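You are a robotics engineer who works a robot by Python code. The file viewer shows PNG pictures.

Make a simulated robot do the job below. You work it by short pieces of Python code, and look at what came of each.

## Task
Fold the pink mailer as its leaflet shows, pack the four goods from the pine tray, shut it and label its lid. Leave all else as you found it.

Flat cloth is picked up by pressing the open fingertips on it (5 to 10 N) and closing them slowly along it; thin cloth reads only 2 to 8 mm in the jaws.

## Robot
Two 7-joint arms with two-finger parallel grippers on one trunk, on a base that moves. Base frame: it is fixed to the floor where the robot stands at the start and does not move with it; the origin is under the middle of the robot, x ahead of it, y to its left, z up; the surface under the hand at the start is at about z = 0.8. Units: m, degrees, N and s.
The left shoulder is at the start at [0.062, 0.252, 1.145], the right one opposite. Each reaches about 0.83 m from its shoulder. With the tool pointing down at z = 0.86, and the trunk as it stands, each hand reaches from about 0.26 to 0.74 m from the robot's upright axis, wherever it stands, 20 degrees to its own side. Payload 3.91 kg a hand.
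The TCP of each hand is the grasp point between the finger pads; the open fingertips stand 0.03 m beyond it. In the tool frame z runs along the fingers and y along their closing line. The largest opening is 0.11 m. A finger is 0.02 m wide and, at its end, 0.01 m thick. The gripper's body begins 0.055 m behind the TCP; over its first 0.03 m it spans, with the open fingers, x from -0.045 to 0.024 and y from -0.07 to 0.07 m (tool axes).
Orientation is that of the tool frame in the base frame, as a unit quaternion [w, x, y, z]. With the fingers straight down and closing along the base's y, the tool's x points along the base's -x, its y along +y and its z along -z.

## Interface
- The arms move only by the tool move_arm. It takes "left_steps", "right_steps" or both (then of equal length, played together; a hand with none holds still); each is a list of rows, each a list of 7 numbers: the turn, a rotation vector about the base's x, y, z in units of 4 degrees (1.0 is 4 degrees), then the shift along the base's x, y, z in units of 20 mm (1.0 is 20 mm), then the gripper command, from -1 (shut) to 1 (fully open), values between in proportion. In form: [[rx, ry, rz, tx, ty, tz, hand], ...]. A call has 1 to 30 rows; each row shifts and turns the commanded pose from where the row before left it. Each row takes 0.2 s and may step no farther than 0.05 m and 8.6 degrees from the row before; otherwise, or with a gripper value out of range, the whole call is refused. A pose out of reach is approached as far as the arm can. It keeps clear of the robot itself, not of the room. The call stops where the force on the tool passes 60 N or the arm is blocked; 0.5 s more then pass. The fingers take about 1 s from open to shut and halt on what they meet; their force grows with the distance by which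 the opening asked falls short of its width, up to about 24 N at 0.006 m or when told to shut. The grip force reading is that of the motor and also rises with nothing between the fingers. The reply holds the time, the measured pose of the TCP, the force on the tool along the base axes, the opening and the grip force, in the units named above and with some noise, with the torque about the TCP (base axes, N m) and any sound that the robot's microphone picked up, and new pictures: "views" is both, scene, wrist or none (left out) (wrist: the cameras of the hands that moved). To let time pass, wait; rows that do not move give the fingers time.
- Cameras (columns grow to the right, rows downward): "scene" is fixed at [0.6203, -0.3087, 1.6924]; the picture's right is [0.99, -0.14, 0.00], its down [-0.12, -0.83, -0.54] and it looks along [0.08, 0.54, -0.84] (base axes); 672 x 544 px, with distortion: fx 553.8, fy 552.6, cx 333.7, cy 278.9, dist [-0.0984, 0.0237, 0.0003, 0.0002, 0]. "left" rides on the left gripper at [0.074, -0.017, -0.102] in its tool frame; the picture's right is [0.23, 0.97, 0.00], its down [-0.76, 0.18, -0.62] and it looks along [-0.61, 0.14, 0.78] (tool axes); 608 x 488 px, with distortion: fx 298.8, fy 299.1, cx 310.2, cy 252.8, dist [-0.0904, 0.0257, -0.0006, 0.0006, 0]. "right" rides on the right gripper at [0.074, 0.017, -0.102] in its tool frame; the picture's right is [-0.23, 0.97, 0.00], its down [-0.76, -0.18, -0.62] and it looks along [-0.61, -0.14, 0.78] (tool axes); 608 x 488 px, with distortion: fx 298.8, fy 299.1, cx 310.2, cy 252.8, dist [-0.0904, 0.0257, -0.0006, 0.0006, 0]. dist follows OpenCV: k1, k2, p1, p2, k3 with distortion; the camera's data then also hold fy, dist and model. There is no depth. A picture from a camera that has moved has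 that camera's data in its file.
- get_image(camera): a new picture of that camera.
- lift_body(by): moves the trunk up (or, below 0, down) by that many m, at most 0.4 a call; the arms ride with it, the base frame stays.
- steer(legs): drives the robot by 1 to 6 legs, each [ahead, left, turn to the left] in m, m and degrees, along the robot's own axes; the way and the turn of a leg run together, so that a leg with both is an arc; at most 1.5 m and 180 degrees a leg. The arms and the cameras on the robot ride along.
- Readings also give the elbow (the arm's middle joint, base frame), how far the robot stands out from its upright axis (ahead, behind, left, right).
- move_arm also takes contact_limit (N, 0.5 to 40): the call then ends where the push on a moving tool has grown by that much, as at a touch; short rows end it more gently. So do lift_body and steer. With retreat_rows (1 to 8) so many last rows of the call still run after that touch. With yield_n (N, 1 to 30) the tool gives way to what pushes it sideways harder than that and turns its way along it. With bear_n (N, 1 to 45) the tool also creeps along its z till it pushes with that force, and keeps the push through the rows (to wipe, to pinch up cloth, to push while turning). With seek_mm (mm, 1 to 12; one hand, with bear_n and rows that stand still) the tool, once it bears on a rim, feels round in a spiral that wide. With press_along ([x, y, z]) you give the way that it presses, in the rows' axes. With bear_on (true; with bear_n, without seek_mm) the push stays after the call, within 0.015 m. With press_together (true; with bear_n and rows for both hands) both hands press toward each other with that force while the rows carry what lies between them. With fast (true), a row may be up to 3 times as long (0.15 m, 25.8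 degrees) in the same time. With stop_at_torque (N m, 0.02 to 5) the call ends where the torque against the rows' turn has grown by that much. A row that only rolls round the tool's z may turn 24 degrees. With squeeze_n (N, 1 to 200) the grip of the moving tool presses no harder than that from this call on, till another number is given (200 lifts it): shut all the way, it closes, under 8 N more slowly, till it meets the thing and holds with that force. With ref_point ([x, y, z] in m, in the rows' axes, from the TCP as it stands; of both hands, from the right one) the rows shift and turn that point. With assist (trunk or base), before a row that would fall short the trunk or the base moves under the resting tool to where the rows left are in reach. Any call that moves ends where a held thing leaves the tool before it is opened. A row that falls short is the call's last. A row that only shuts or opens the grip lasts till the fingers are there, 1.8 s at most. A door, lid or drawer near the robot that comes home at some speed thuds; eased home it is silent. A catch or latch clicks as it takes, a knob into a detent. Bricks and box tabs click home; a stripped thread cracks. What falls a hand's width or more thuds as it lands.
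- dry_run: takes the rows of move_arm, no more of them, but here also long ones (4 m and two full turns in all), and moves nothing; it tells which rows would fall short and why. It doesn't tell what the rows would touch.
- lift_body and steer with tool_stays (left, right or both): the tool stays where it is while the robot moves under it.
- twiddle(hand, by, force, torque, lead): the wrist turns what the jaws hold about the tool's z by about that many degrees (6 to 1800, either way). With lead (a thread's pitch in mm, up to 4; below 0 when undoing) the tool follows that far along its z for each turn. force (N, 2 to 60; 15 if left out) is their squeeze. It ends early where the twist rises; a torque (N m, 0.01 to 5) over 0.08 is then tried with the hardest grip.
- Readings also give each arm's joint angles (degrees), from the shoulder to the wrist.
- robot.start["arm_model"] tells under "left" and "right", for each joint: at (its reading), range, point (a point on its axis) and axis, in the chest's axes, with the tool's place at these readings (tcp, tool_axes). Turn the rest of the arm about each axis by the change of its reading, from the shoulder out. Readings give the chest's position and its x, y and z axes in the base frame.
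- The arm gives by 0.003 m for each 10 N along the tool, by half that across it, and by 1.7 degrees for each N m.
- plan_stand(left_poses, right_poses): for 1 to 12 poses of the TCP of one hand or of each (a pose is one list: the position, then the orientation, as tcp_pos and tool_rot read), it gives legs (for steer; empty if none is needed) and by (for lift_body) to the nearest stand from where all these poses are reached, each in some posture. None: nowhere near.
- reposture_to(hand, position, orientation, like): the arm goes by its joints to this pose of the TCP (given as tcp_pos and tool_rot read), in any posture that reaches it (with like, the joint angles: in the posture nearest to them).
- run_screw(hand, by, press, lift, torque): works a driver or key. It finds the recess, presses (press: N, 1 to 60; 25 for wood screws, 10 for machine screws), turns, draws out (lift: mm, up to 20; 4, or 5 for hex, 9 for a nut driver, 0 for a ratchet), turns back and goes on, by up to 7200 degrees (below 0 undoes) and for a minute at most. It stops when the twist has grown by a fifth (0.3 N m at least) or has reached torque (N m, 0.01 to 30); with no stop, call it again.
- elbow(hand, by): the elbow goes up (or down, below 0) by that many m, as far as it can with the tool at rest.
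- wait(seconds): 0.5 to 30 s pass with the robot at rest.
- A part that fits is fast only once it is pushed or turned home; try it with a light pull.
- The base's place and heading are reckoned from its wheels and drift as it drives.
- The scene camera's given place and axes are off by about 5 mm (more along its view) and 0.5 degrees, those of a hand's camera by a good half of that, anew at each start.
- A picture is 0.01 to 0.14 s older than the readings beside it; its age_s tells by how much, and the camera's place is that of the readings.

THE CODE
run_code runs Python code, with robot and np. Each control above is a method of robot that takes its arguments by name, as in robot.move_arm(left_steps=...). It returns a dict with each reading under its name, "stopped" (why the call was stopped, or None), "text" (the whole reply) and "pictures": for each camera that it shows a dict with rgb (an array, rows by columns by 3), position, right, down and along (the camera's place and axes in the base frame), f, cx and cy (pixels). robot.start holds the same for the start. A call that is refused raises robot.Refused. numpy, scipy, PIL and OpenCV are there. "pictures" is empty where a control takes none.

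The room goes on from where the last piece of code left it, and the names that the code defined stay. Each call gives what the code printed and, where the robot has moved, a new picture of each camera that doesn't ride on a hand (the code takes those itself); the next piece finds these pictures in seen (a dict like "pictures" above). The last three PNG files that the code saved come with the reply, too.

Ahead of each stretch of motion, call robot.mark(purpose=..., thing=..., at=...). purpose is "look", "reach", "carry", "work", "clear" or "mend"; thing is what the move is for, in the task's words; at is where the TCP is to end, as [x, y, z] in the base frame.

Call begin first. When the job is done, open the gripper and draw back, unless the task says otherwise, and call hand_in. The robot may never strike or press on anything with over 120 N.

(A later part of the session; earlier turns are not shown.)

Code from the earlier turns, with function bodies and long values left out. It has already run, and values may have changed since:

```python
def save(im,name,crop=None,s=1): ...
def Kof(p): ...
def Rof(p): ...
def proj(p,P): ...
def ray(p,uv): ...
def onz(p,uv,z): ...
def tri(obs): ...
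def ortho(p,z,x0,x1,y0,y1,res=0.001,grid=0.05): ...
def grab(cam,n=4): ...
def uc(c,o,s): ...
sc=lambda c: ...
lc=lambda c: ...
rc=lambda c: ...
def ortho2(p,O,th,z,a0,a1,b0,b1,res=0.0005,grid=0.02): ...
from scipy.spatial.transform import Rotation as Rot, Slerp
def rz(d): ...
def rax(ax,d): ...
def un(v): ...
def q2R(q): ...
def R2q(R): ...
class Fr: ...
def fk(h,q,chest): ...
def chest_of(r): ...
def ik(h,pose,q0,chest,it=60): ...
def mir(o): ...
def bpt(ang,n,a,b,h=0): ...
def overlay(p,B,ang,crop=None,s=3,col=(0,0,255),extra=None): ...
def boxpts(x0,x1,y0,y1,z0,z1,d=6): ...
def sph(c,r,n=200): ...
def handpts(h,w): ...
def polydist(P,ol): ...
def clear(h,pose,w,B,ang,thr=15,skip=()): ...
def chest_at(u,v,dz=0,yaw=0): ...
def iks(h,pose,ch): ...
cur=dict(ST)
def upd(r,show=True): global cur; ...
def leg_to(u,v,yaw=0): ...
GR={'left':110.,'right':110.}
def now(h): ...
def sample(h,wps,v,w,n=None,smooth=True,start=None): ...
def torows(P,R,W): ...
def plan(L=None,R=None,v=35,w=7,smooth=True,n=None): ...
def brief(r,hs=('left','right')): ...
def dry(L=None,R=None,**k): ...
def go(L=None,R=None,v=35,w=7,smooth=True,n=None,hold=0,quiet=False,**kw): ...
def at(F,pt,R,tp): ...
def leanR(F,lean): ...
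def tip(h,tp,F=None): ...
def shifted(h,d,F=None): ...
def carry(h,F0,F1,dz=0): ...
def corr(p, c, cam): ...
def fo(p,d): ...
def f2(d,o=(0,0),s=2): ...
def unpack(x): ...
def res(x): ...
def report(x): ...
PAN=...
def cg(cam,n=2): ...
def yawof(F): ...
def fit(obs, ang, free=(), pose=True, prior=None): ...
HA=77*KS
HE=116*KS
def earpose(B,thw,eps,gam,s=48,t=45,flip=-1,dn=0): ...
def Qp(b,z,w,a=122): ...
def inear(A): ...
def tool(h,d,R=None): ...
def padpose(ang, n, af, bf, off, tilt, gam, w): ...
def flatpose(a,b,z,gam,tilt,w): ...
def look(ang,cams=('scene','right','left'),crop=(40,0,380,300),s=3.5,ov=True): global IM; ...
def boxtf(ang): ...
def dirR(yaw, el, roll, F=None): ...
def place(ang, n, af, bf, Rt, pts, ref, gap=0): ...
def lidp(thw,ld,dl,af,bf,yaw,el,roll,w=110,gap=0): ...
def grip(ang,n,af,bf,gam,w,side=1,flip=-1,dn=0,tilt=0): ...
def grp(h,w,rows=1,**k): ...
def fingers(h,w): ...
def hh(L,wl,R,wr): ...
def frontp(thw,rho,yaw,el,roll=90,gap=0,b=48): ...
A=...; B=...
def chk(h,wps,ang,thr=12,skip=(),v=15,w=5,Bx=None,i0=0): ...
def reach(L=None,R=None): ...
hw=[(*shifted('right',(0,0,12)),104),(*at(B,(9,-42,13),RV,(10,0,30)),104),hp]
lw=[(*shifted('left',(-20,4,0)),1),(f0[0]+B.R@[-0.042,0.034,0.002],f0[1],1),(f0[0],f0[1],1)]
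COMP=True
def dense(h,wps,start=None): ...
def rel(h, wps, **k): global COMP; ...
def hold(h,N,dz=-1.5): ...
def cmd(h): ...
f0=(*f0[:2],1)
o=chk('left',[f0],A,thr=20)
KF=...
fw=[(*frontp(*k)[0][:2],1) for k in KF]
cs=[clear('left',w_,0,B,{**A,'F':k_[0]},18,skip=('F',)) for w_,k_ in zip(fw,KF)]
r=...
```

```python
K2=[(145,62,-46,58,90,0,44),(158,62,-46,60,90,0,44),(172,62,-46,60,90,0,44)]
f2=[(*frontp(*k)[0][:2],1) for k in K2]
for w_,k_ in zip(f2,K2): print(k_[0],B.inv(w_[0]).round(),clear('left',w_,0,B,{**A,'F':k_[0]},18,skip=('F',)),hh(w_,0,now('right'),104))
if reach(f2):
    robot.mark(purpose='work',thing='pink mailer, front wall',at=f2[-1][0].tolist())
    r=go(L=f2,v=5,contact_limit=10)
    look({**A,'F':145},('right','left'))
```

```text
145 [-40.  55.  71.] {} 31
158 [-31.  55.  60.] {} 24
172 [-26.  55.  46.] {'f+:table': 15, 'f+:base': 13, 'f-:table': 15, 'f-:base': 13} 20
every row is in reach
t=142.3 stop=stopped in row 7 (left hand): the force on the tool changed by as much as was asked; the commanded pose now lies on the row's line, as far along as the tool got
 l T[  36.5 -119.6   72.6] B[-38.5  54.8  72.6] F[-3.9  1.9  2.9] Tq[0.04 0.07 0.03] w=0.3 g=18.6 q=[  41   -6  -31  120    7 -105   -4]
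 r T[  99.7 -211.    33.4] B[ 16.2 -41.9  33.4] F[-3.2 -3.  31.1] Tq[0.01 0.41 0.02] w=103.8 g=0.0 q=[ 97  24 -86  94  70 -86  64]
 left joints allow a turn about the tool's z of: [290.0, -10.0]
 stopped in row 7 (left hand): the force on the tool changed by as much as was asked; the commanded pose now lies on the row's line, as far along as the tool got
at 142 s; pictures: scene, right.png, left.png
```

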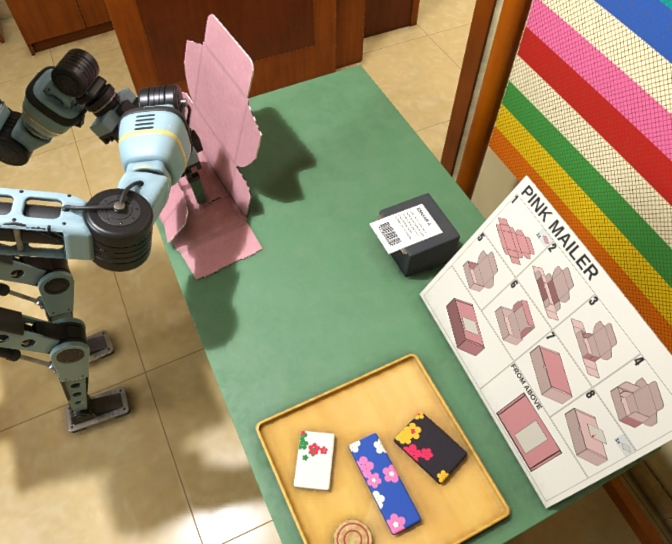

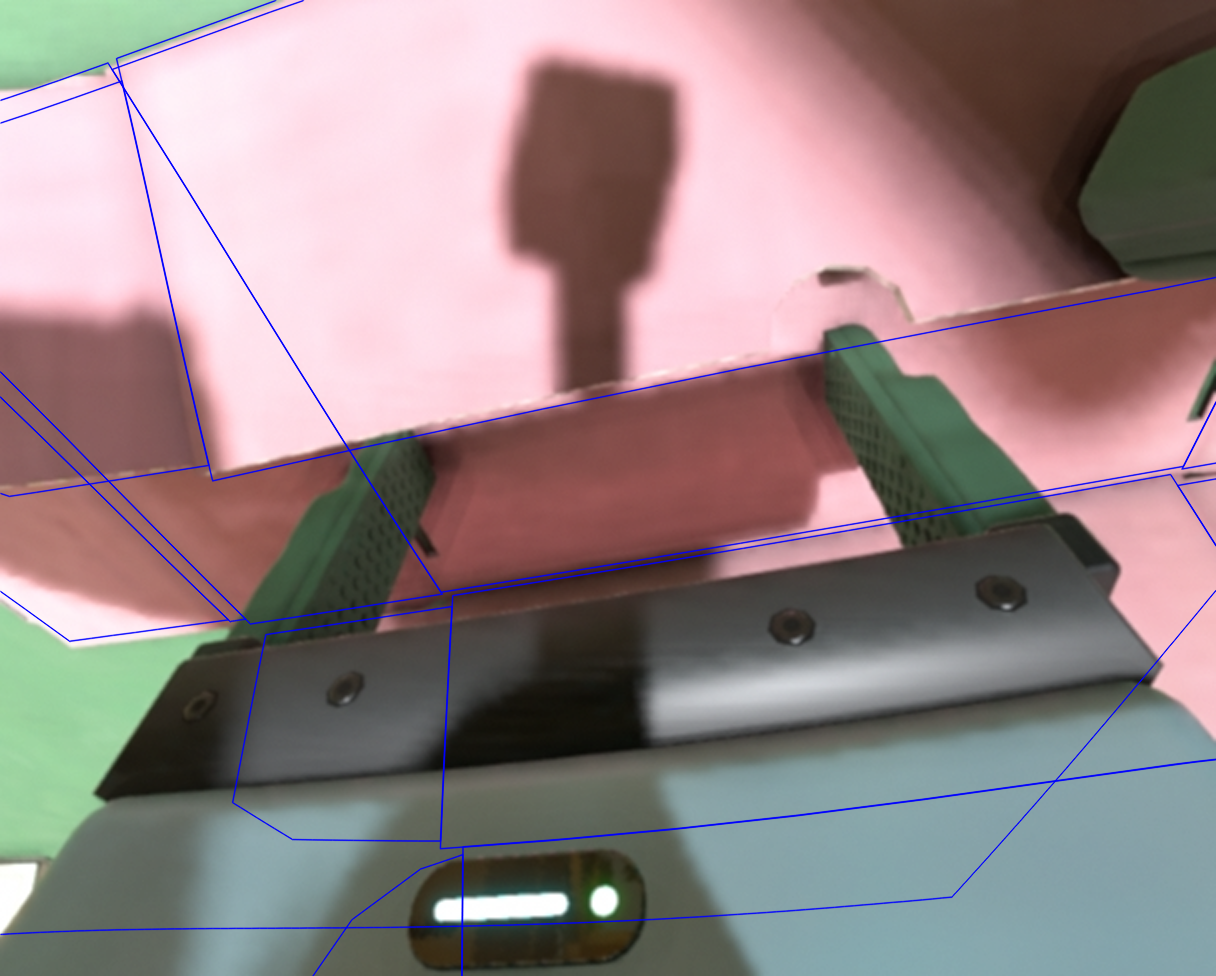

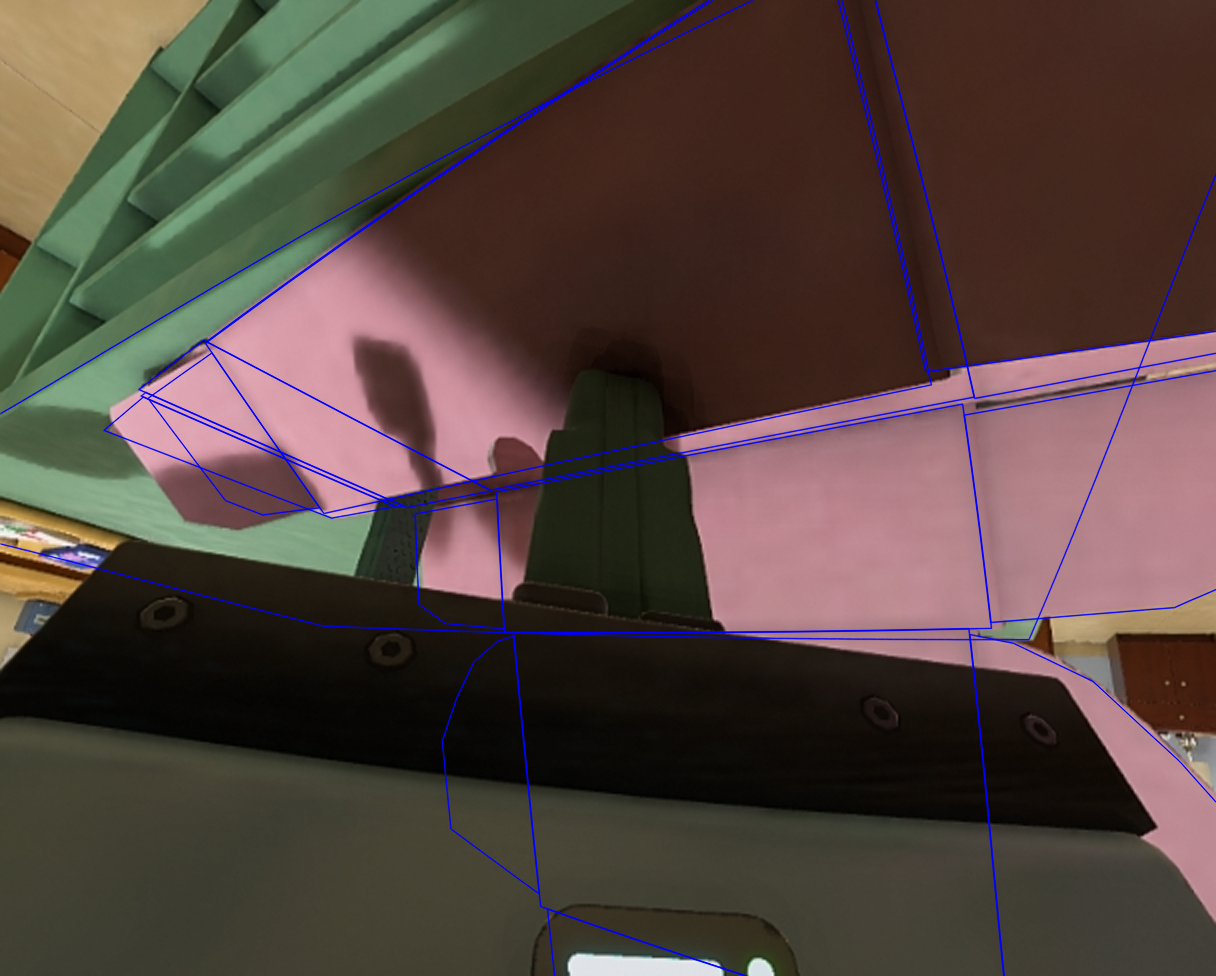

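```python
_,A2=fit([('left','eFR',(-80,-187,-1.3),(110,413)),('left','eFR',(-135,-187,-1.3),(183,520)),('left','eFR',(-147.5,-162.5,-1.3),(236,529)),('left','F',(-153,-113.8,-1.3),(325,516)),('left','F',(-153,113.8,-1.3),(948,378)),('right','F',(-153,10,-1.3),(912,322)),('right','F',(-153,-113.8,-1.3),(222,474))],{**A,'F':145},('F','eFR'),pose=False)
K3=[(125,62,-47,54,90,0,44),(105,62,-48,48,90,0,44),(85,62,-48,44,90,0,44),(62,62,-48,40,90,2,44)]
f3=[(*frontp(*k)[0][:2],1) for k in K3]
if reach(f3):
    robot.mark(purpose='clear',thing='pink mailer, front wall',at=f3[-1][0].tolist())
    r=go(L=f3,v=20)
    look({**A,'F':85})
```

```text
pose [  79.8 -170.8    5.2] {'F': np.float64(145.1), 'eFR': np.float64(-13.9)} res [-0.3  2.   5.7  0.6  3.5  1.  -1.9 -0.7 -5.1  2.6 -0.3  2.9 -4.3  2. ]
every row is in reach
t=144.8 stop=None
 l T[ -61.1 -122.3   65.1] B[-135.9   61.    65.1] F[-0.4  0.5  0.8] Tq[ 0.01 -0.01  0.  ] w=0.3 g=18.6 q=[ 18   4 -39 139   1 -81  -3]
 r T[  99.8 -210.9   33.4] B[ 16.3 -41.8  33.4] F[-3.9 -2.6 31.6] Tq[ 0.02  0.37 -0.04] w=103.8 g=0.0 q=[ 97  24 -86  94  70 -86  64]
 left joints allow a turn about the tool's z of: [310.0, -10.0]
at 145 s; pictures: scene, scene.png, right.png, left.png
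```

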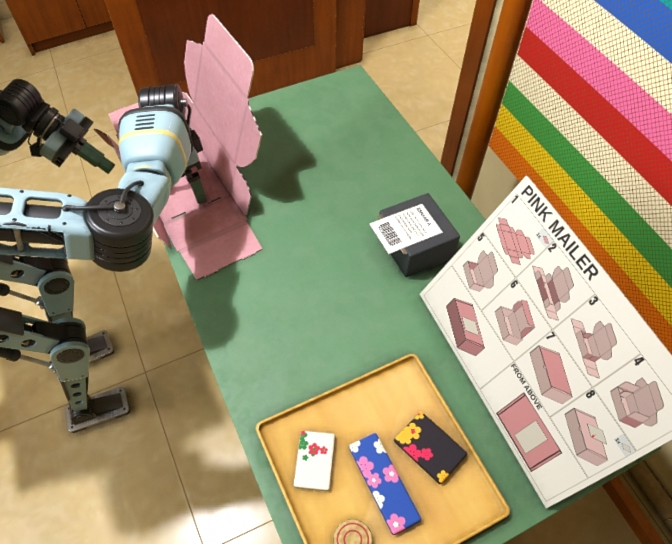

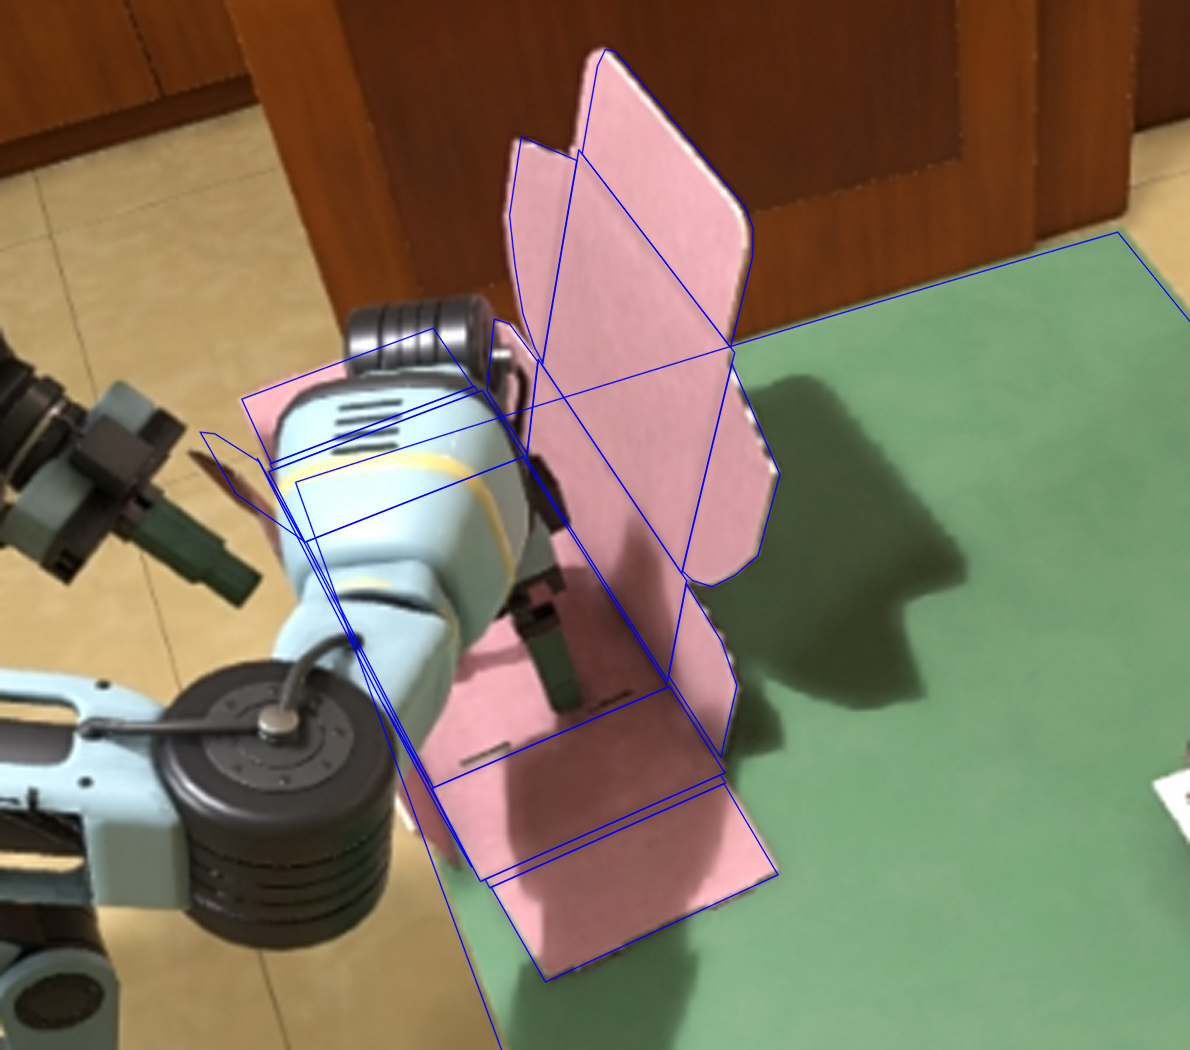

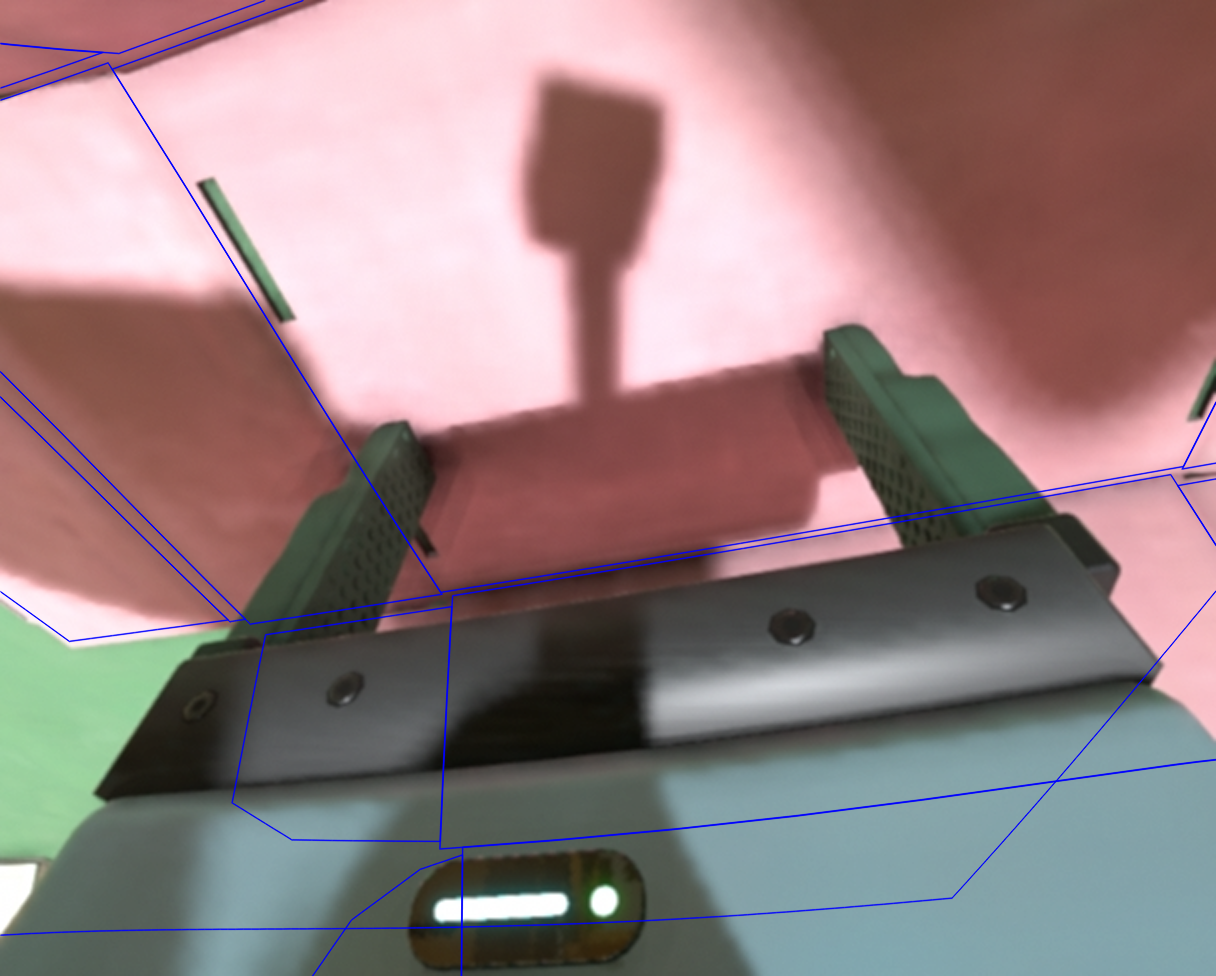

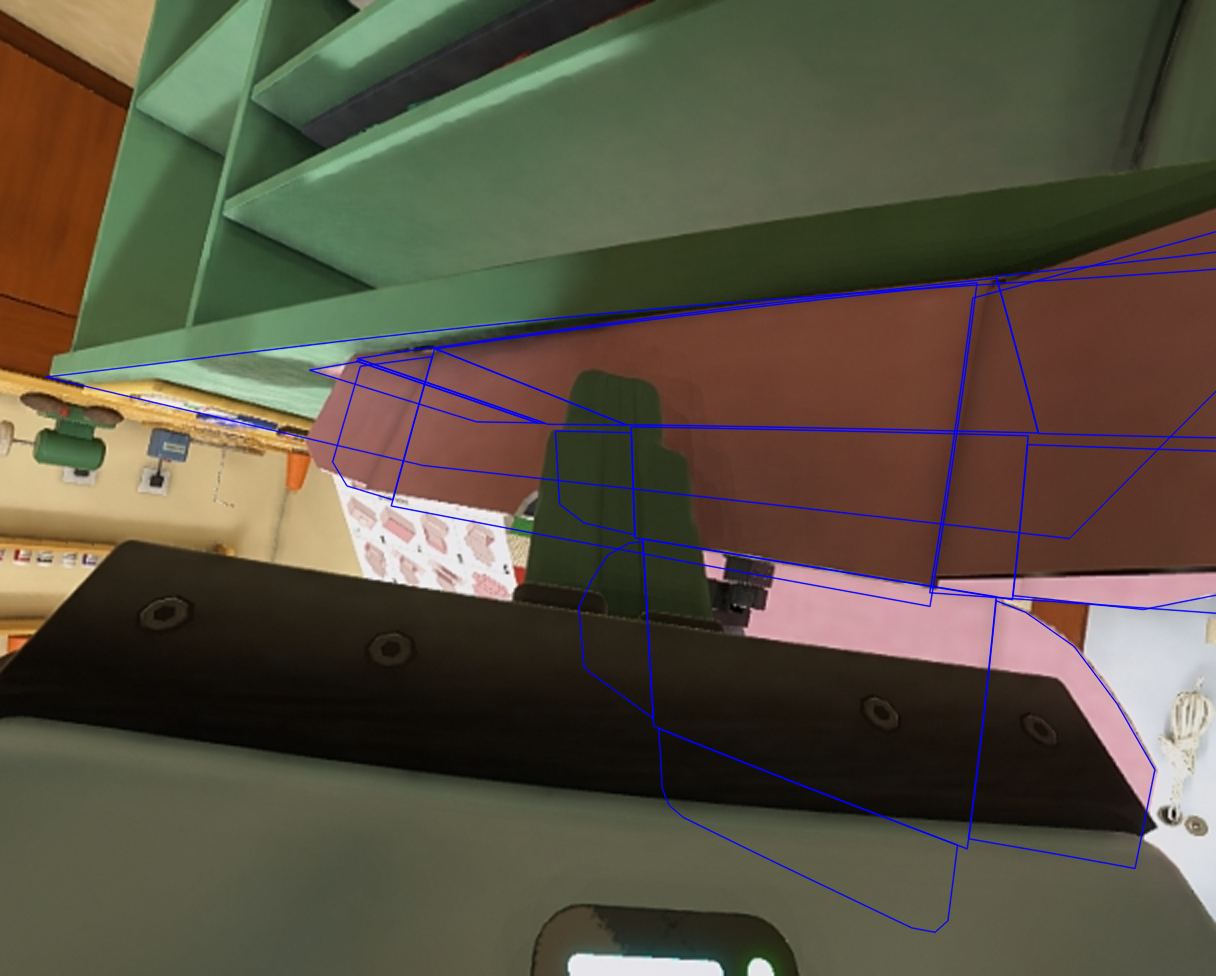

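```python
_,A=fit([('left','eFR',(-80,-187,-1.3),(344,358)),('left','eFR',(-135,-187,-1.3),(309,450)),('left','eFR',(-147.5,-162.5,-1.3),(322,473)),('left','F',(-153,-113.8,-1.3),(370,488)),('left','F',(-153,113.8,-1.3),(938,585)),('left','F',(-153,-10,-1.3),(510,515)),('scene','eFL',(-135,187),(191,453)),('scene','eFR',(-80,-187),(458,868)),('scene','eFR',(-135,-187),(413,830)),
('left','dL',(270.6,175),(1135,868)),('left','dL',(218,175),(1155,768)),('scene','dR',(270.6,-175),(774,470)),('scene','dL',(270.6,175),(515,141)),('scene','B',(152,-107),(690,583))][:9]+[('left','dL',(218,175),(1155,768)),('scene','dR',(270.6,-175),(774,470)),('scene','dL',(270.6,175),(515,141)),('scene','B',(152,-107),(690,583))],{**A,'F':78,'eFR':-5},('F','eFR','eFL','B','lid'),pose=False)
save(overlay(IM['left'],B,A,None,2),'left.png')
```

```text
pose [  79.8 -170.8    5.2] {'F': np.float64(76.1), 'eFR': np.float64(-5.2), 'eFL': np.float64(-25.0), 'B': np.float64(66.8), 'lid': np.float64(6.7)} res [ 1.9 -0.  -2.9 -1.3 -2.9  0.5 -2.3  4.1 -5.9  2.3  2.3  3.2 -2.5 -1.5  1.4  1.3  0.8 -2.7 -1.5 -0.2 -0.5  1.8  0.4 -1.2 -0.2 -4.4]
at 145 s; pictures: left.png
```

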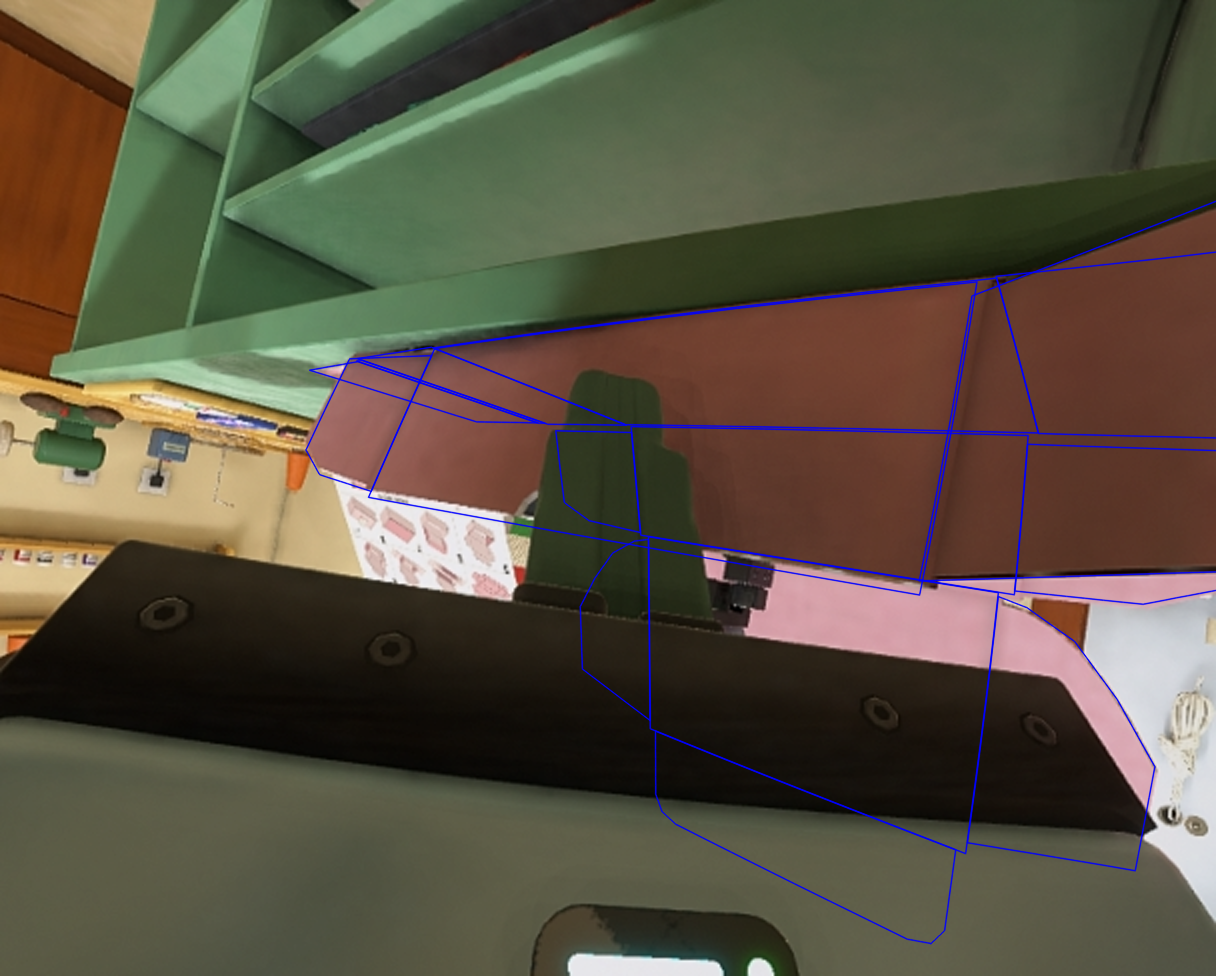

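```python
HZS={'B':1.5,'lid':1.5}
def boxtf(ang):
    tf={}
    for n,(par,hp,ax,o) in PAN.items():
        if par is None: tf[n]=(np.eye(3),np.array([0,0,1.5]));continue
        R,t=tf[par];Ri=rax(ax,ang.get(n,0));p=np.array([*hp,HZS.get(n,0)])
        tf[n]=(R@Ri,R@(p-Ri@p)+t)
    return tf
A.update(B=71,lid=0,F=76.5,eFL=-24)
def eargrip(ang,n,s,t,w,gam=0,flip=1):
    # from the ear's top edge; s: TCP height along the crease, t: from the crease; camera toward the hinge (flip 1) or the tip (-1)
    R,tt=boxtf(ang)[n];sa=-1 if n[1]=='F' else 1;sb=1 if n[2]=='L' else -1
    e2=sa*R[:,0];e1=sb*R[:,1];g=np.radians(gam);z=-(np.cos(g)*e2+np.sin(g)*e1);x=-flip*(np.cos(g)*e1-np.sin(g)*e2)
    return (*B.pose(R@np.array([sa*(HA+s),sb*(HE+t),0])+tt,z,np.cross(z,x)),w)
for flip in (1,-1):
    q=cur['left_joint angles'];g0=eargrip(A,'eFL',105,42,40,0,flip)
    P,R,W=sample('left',[g0],20,8)
    for i in range(len(P)): q,e=ik('left',(P[i],R[i].as_matrix()),q,chest_of(cur),25)
    print(flip,len(P),q.round(),round(e))
    for ep in (-24,20,60,100,130,152):
        an={**A,'eFL':ep};po=eargrip(an,'eFL',66,42,0,0,flip);q,e=ik('left',po,q,chest_of(cur),60)
        print(ep,B.inv(po[0]).round(),q.round(),round(e),clear('left',po,3,B,an,15,skip=('eFL',)),hh(po,3,now('right'),104))
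```

```text
1 25 [  27.  -23.  -23.  135.  -46. -115.  107.] 102
-24 [-108.  152.   62.] [  24.  -23.  -21.  131.  -37. -115.  115.] 44 {} 79
20 [-77. 153.  69.] [  31.  -23.  -17.  127.  -35. -115.   70.] 52 {} 73
60 [-56. 135.  74.] [  35.  -23.  -17.  121.  -34. -115.   33.] 52 {} 70
100 [-51. 107.  75.] [  37.  -23.  -21.  117.  -32. -115.   -1.] 49 {} 47
130 [-60.  87.  73.] [  37.  -23.  -24.  116.  -32. -115.  -27.] 47 {'f-:F': 14} 37
152 [-72.  77.  70.] [  35.  -23.  -27.  116.  -32. -115.  -47.] 45 {'f-:F': 0} 35
-1 9 [  91.   30.  -80.  135.   60. -106.   37.] 0
-24 [-108.  152.   62.] [ 98.  32. -93. 131.  58. -94.  39.] 0 {} 119
20 [-77. 153.  69.] [ 108.   32. -100.  127.   63.  -85.   -7.] 0 {} 98
60 [-56. 135.  74.] [ 113.   28. -103.  121.   67.  -81.  -48.] 0 {} 71
100 [-51. 107.  75.] [ 115.   23. -105.  117.   69.  -80.  -87.] 0 {} 48
130 [-60.  87.  73.] [ 116.   19. -106.  116.   70.  -79. -114.] 0 {'f+:F': 14} 23
152 [-72.  77.  70.] [ 117.   16. -108.  116.   70.  -78. -133.] 0 {'f+:F': 0} 10
at 145 s; pictures: none, as the robot has not moved
```

```python
def longdry(h,wps,n=30):
    return robot.dry_run(**{h+'_steps':torows(*sample(h,wps,35,7,n)).tolist()})['text']
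for flip,g0,g1 in ((1,0,0),(1,15,15),(-1,0,0),(-1,-10,-10)):
    wps=[(*shifted('left',(-10,45,40)),30),eargrip(A,'eFL',112,52,30,g0,flip)]+[eargrip({**A,'eFL':ep},'eFL',66,52,0,g0,flip) for ep in (-24,20,60,100,130,150)]
    print(flip,g0,hh(wps[-1],3,now('right'),104),longdry('left',wps))
```

```text
1 0 26 left hand would fall short: row 1, 2, 3, 4, 5, 6, 7, 8, 9, 10, 11, 12, 13, 14, 15, 16, 17 (row 1: joint 4 at its end (1 is at the shoulder); short by 0.006 m and 0.0 degrees; another posture of the arm reaches the last pose; with assist the robot looks for a place from which the rows are in reach)
1 15 6 left hand would fall short: row 1, 2, 3, 4, 5, 6, 7, 8, 9, 10, 11, 12, 13, 14 (row 1: joint 4 at its end (1 is at the shoulder); short by 0.006 m and 0.0 degrees; another posture of the arm reaches the last pose; with assist the robot looks for a place from which the rows are in reach)
-1 0 3 left hand would fall short: row 2, 3, 27, 28, 29, 30 (row 2: joint 4 at its end (1 is at the shoulder); short by 0.032 m and 0.0 degrees; another posture of the arm reaches the last pose; with assist the robot looks for a place from which the rows are in reach)
-1 -10 21 left hand would fall short: row 2, 3, 4, 5, 6 (row 2: joint 4 at its end (1 is at the shoulder); short by 0.033 m and 0.0 degrees; another posture of the arm reaches the last pose; with assist the robot looks for a place from which the rows are in reach)
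at 145 s; pictures: scene
```

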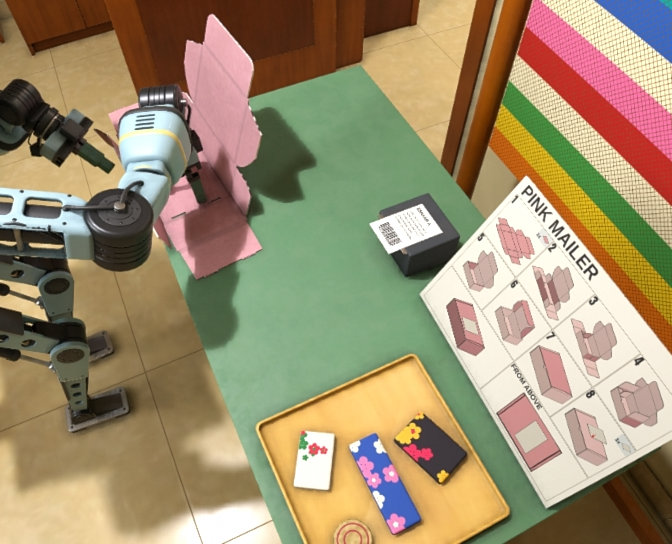

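```python
def earp(h,ang,n,s,t,yaw,el,roll,gap=0):
    sa=-1 if n[1]=='F' else 1;sb=1 if n[2]=='L' else -1
    return (*place(ang,n,sa*(HA+s),sb*(HE+t),dirR(yaw,el,roll),fingers(h,1),(0,0,30),gap),1)
def audit(h,seq,thr=12):
    o='right' if h=='left' else 'left';q=cur[h+'_joint angles']
    for po,an,sk in seq:
        q,e=ik(h,po,q,chest_of(cur),60)
        c={k:v for k,v in clear(h,po,po[2],B,an,thr).items() if not(k[0]=='f' and k.split(':')[1] in sk)}
        print(B.inv(po[0]+po[1][:,2]*.03).round(),int(q[3]),round(e),c,hh(po,po[2],now(o),GR[o]) if h=='left' else hh(now(o),GR[o],po,po[2]))
KE=[(-24,22,52,-52,30,90,5),(0,21,50,-62,30,90,0),(30,19,50,-70,32,90,0),(60,17,50,-78,33,90,0),(90,16,50,-86,34,90,0),(120,16,50,-93,35,90,0),(142,16,50,-96,36,90,0),(158,17,50,-98,36,90,0)]
ew=[earp('left',{**A,'eFL':k[0]},'eFL',*k[1:]) for k in KE]
audit('left',[(w_,{**A,'eFL':k[0]},('eFL',)) for w_,k in zip(ew,KE)])
ea=[(ew[0][0]+B.R@[-0.018,-0.03,0.012],ew[0][1],1),ew[0]]
chk('left',ea,A,thr=15);print(longdry('left',ea+ew[1:]))
```

```text
[-121.  152.   13.] 140 0 {} 174
[-95. 164.  18.] 134 0 {} 166
[-67. 164.  23.] 128 0 {} 151
[-43. 148.  27.] 120 0 {} 126
[-31. 122.  29.] 113 0 {} 97
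[-32.  98.  28.] 108 0 {} 74
[-41.  81.  26.] 107 0 {} 63
[-51.  72.  25.] 108 0 {} 63
left 10 {'f+:eFL': (7, 9)}
left hand would fall short: row 5 (row 5: joint 4 at its end (1 is at the shoulder); short by 0.014 m and 2.0 degrees; another posture of the arm reaches the last pose; with assist the robot looks for a place from which the rows are in reach)
at 145 s; pictures: scene
```

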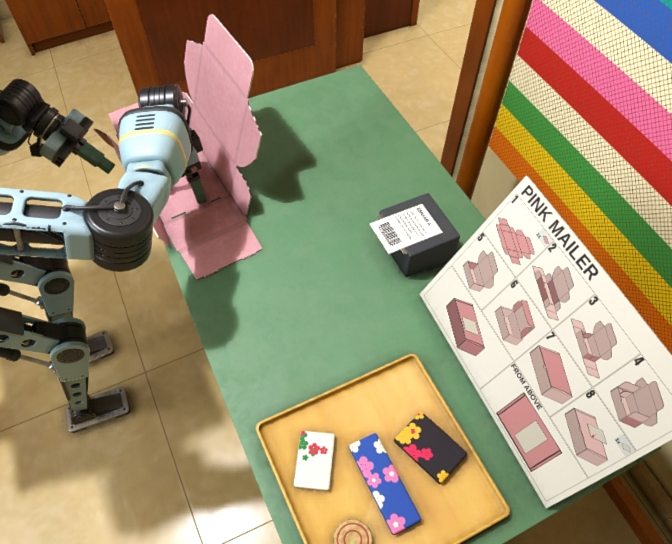

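```python
KE[0]=(-24,22,52,-57,22,90,5);KE[1]=(0,21,50,-64,26,90,0)
ew=[earp('left',{**A,'eFL':k[0]},'eFL',*k[1:]) for k in KE]
ea=[(ew[0][0]+B.R@[-0.006,-0.036,0.006],dirR(-54,26,90),1),ew[0]]
o=chk('left',ea,A,thr=15);t=longdry('left',ea+ew[1:]);print(t)
if 'every row' in t and min(v[0] for v in o.values())>=5:
    robot.mark(purpose='reach',thing='pink mailer, left front ear',at=ew[0][0].tolist())
    r=go(L=ea,v=25,quiet=True)
    robot.mark(purpose='work',thing='pink mailer, left front ear',at=ew[-1][0].tolist())
    r=go(L=ew[1:],v=17)
    look({**A,'eFL':158})
```

```text
left 10 {'body:eFL': (14, 3), 'f+:eFL': (7, 9)}
every row is in reach
t=149.5 stop=None
 l T[ 22.5 -78.8  42.5] B[-48.7  96.8  42.5] F[0.4 0.  0.8] Tq[-0.03  0.05  0.02] w=0.3 g=18.8 q=[ 58  36 -50 108  85 -61 -48]
 r T[  99.9 -210.9   33.4] B[ 16.4 -41.8  33.4] F[-2.9 -2.6 32.6] Tq[-0.01  0.36 -0.03] w=103.8 g=0.1 q=[ 97  24 -86  94  70 -86  64]
 left joints allow a turn about the tool's z of: [120.0, -220.0]
at 150 s; pictures: scene, scene.png, right.png, left.png
```

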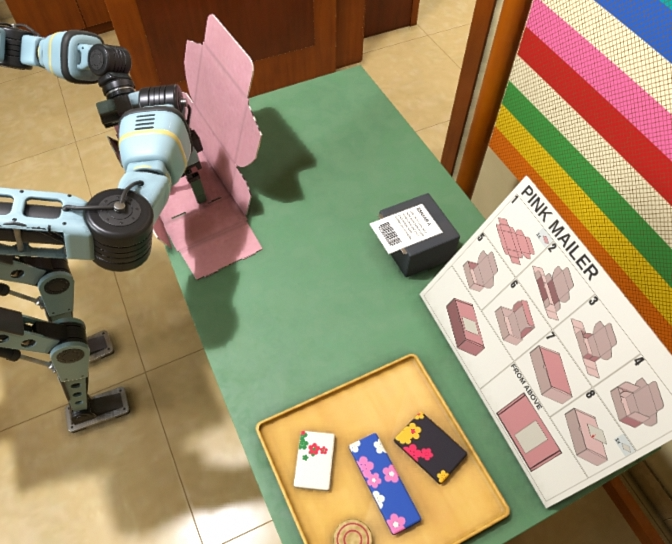

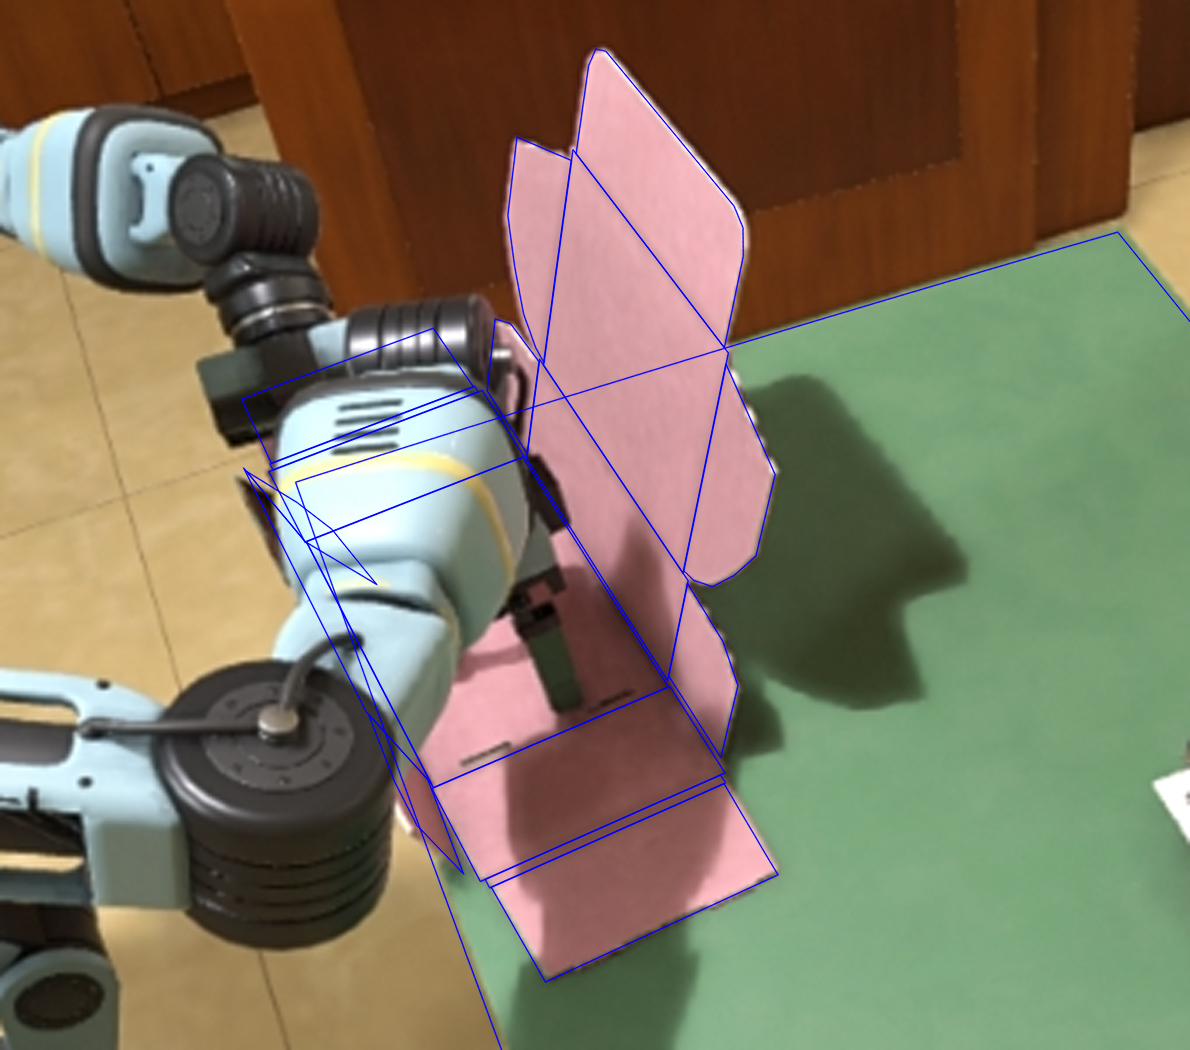

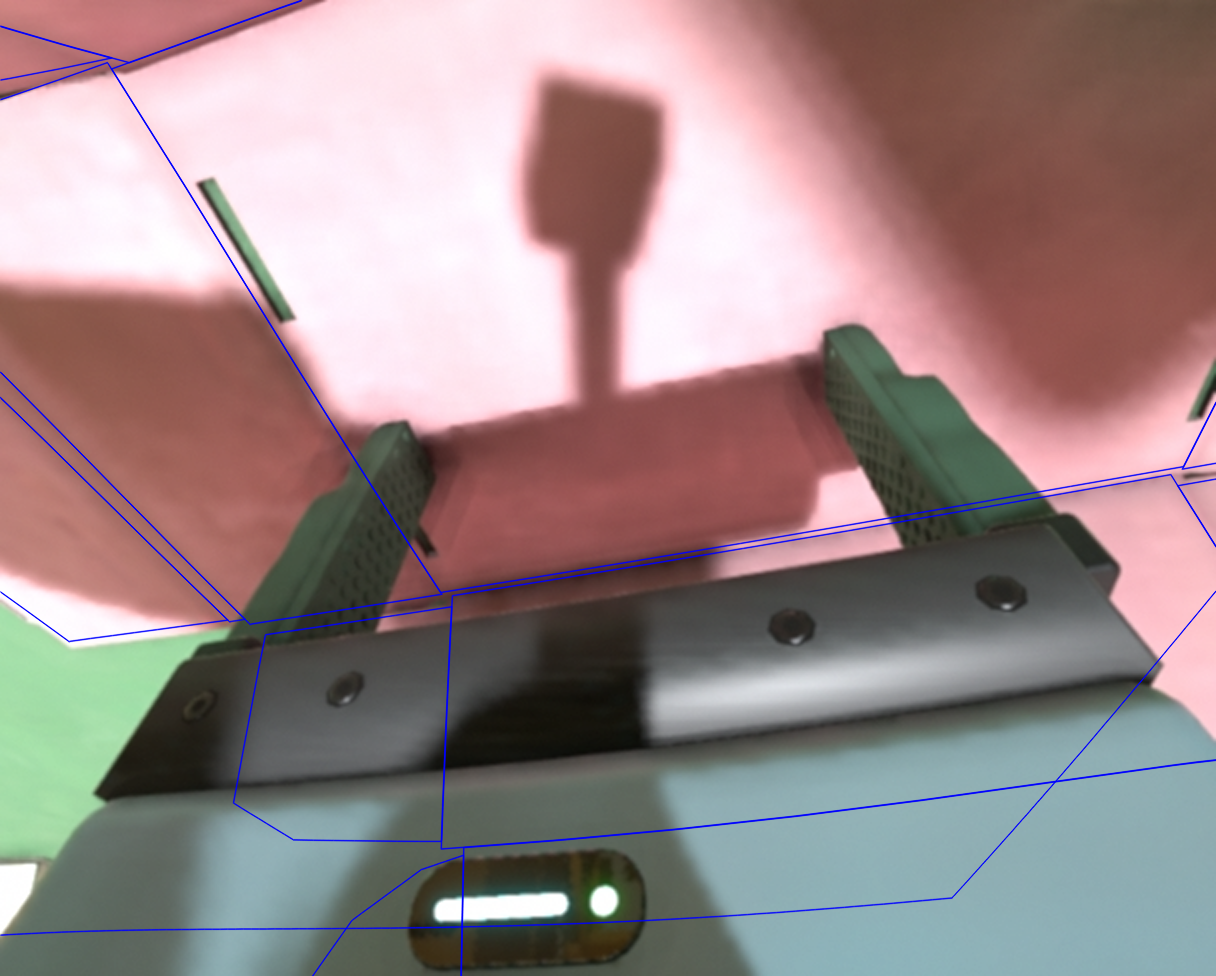

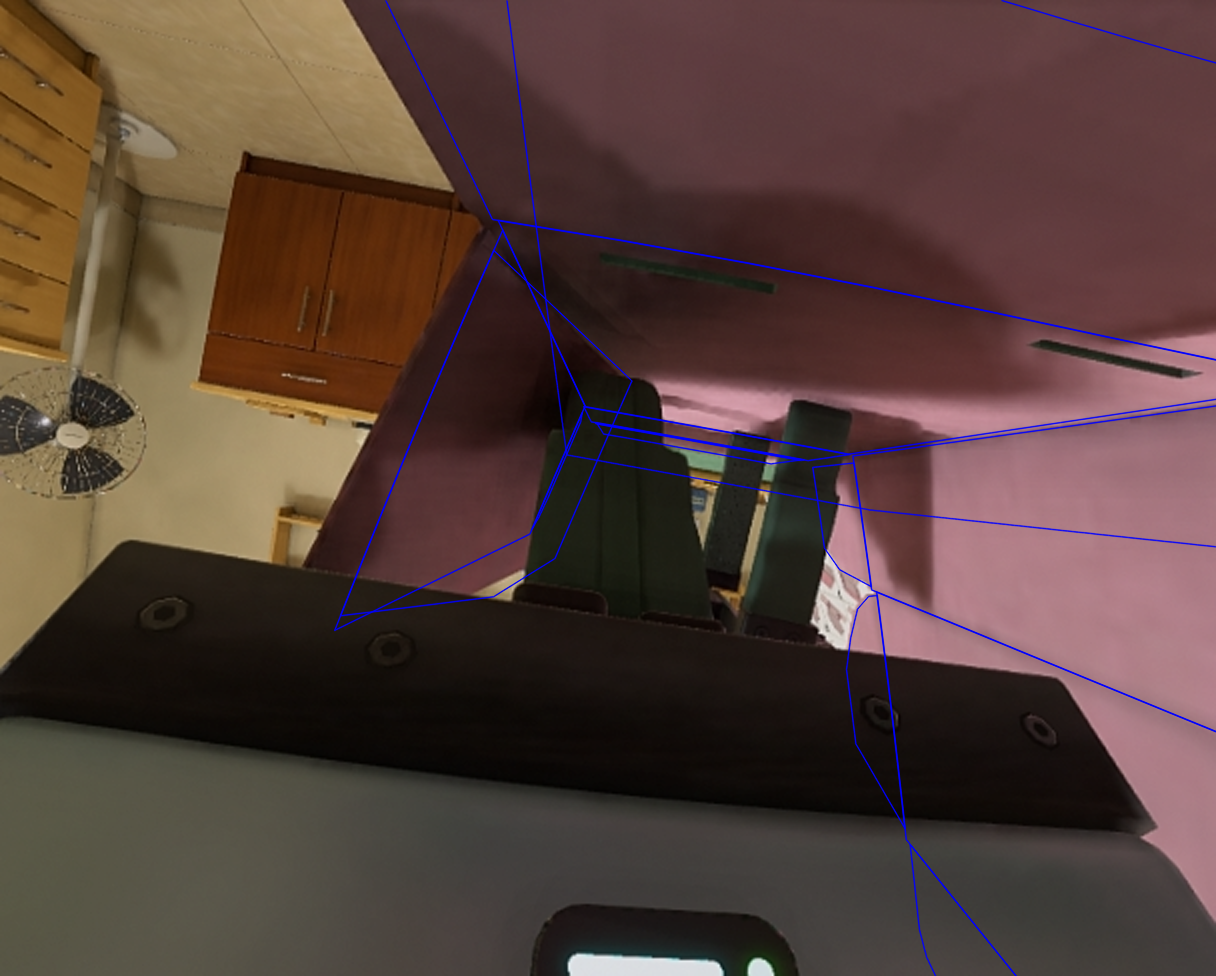

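```python
KB=[(135,17,52,-96,36,90,0),(110,18,54,-92,35,90,0),(85,20,58,-90,35,90,0),(62,24,66,-90,35,90,0)]
eb=[earp('left',{**A,'eFL':k[0]},'eFL',*k[1:]) for k in KB]
eb.append((*at(B,(-5,200,36),dirR(-92,35,80),(0,0,30)),1))
robot.mark(purpose='clear',thing='pink mailer, left front ear',at=eb[-1][0].tolist())
r=go(L=eb,v=24)
look({**A,'eFL':88},('left','scene'))
```

```text
t=151.6 stop=None
 l T[56.2 52.6 51. ] B[ -3.3 224.6  51. ] F[0.1 0.7 0.3] Tq[-0.01 -0.01  0.  ] w=0.3 g=19.0 q=[ 53  50 -38 104 101 -63 -51]
 r T[  99.9 -210.9   33.4] B[ 16.4 -41.8  33.4] F[-2.9 -2.6 31.6] Tq[-0.02  0.39 -0.03] w=103.8 g=0.0 q=[ 97  24 -86  94  70 -86  64]
 left joints allow a turn about the tool's z of: [120.0, -230.0]
at 152 s; pictures: scene, left.png, scene.png
```

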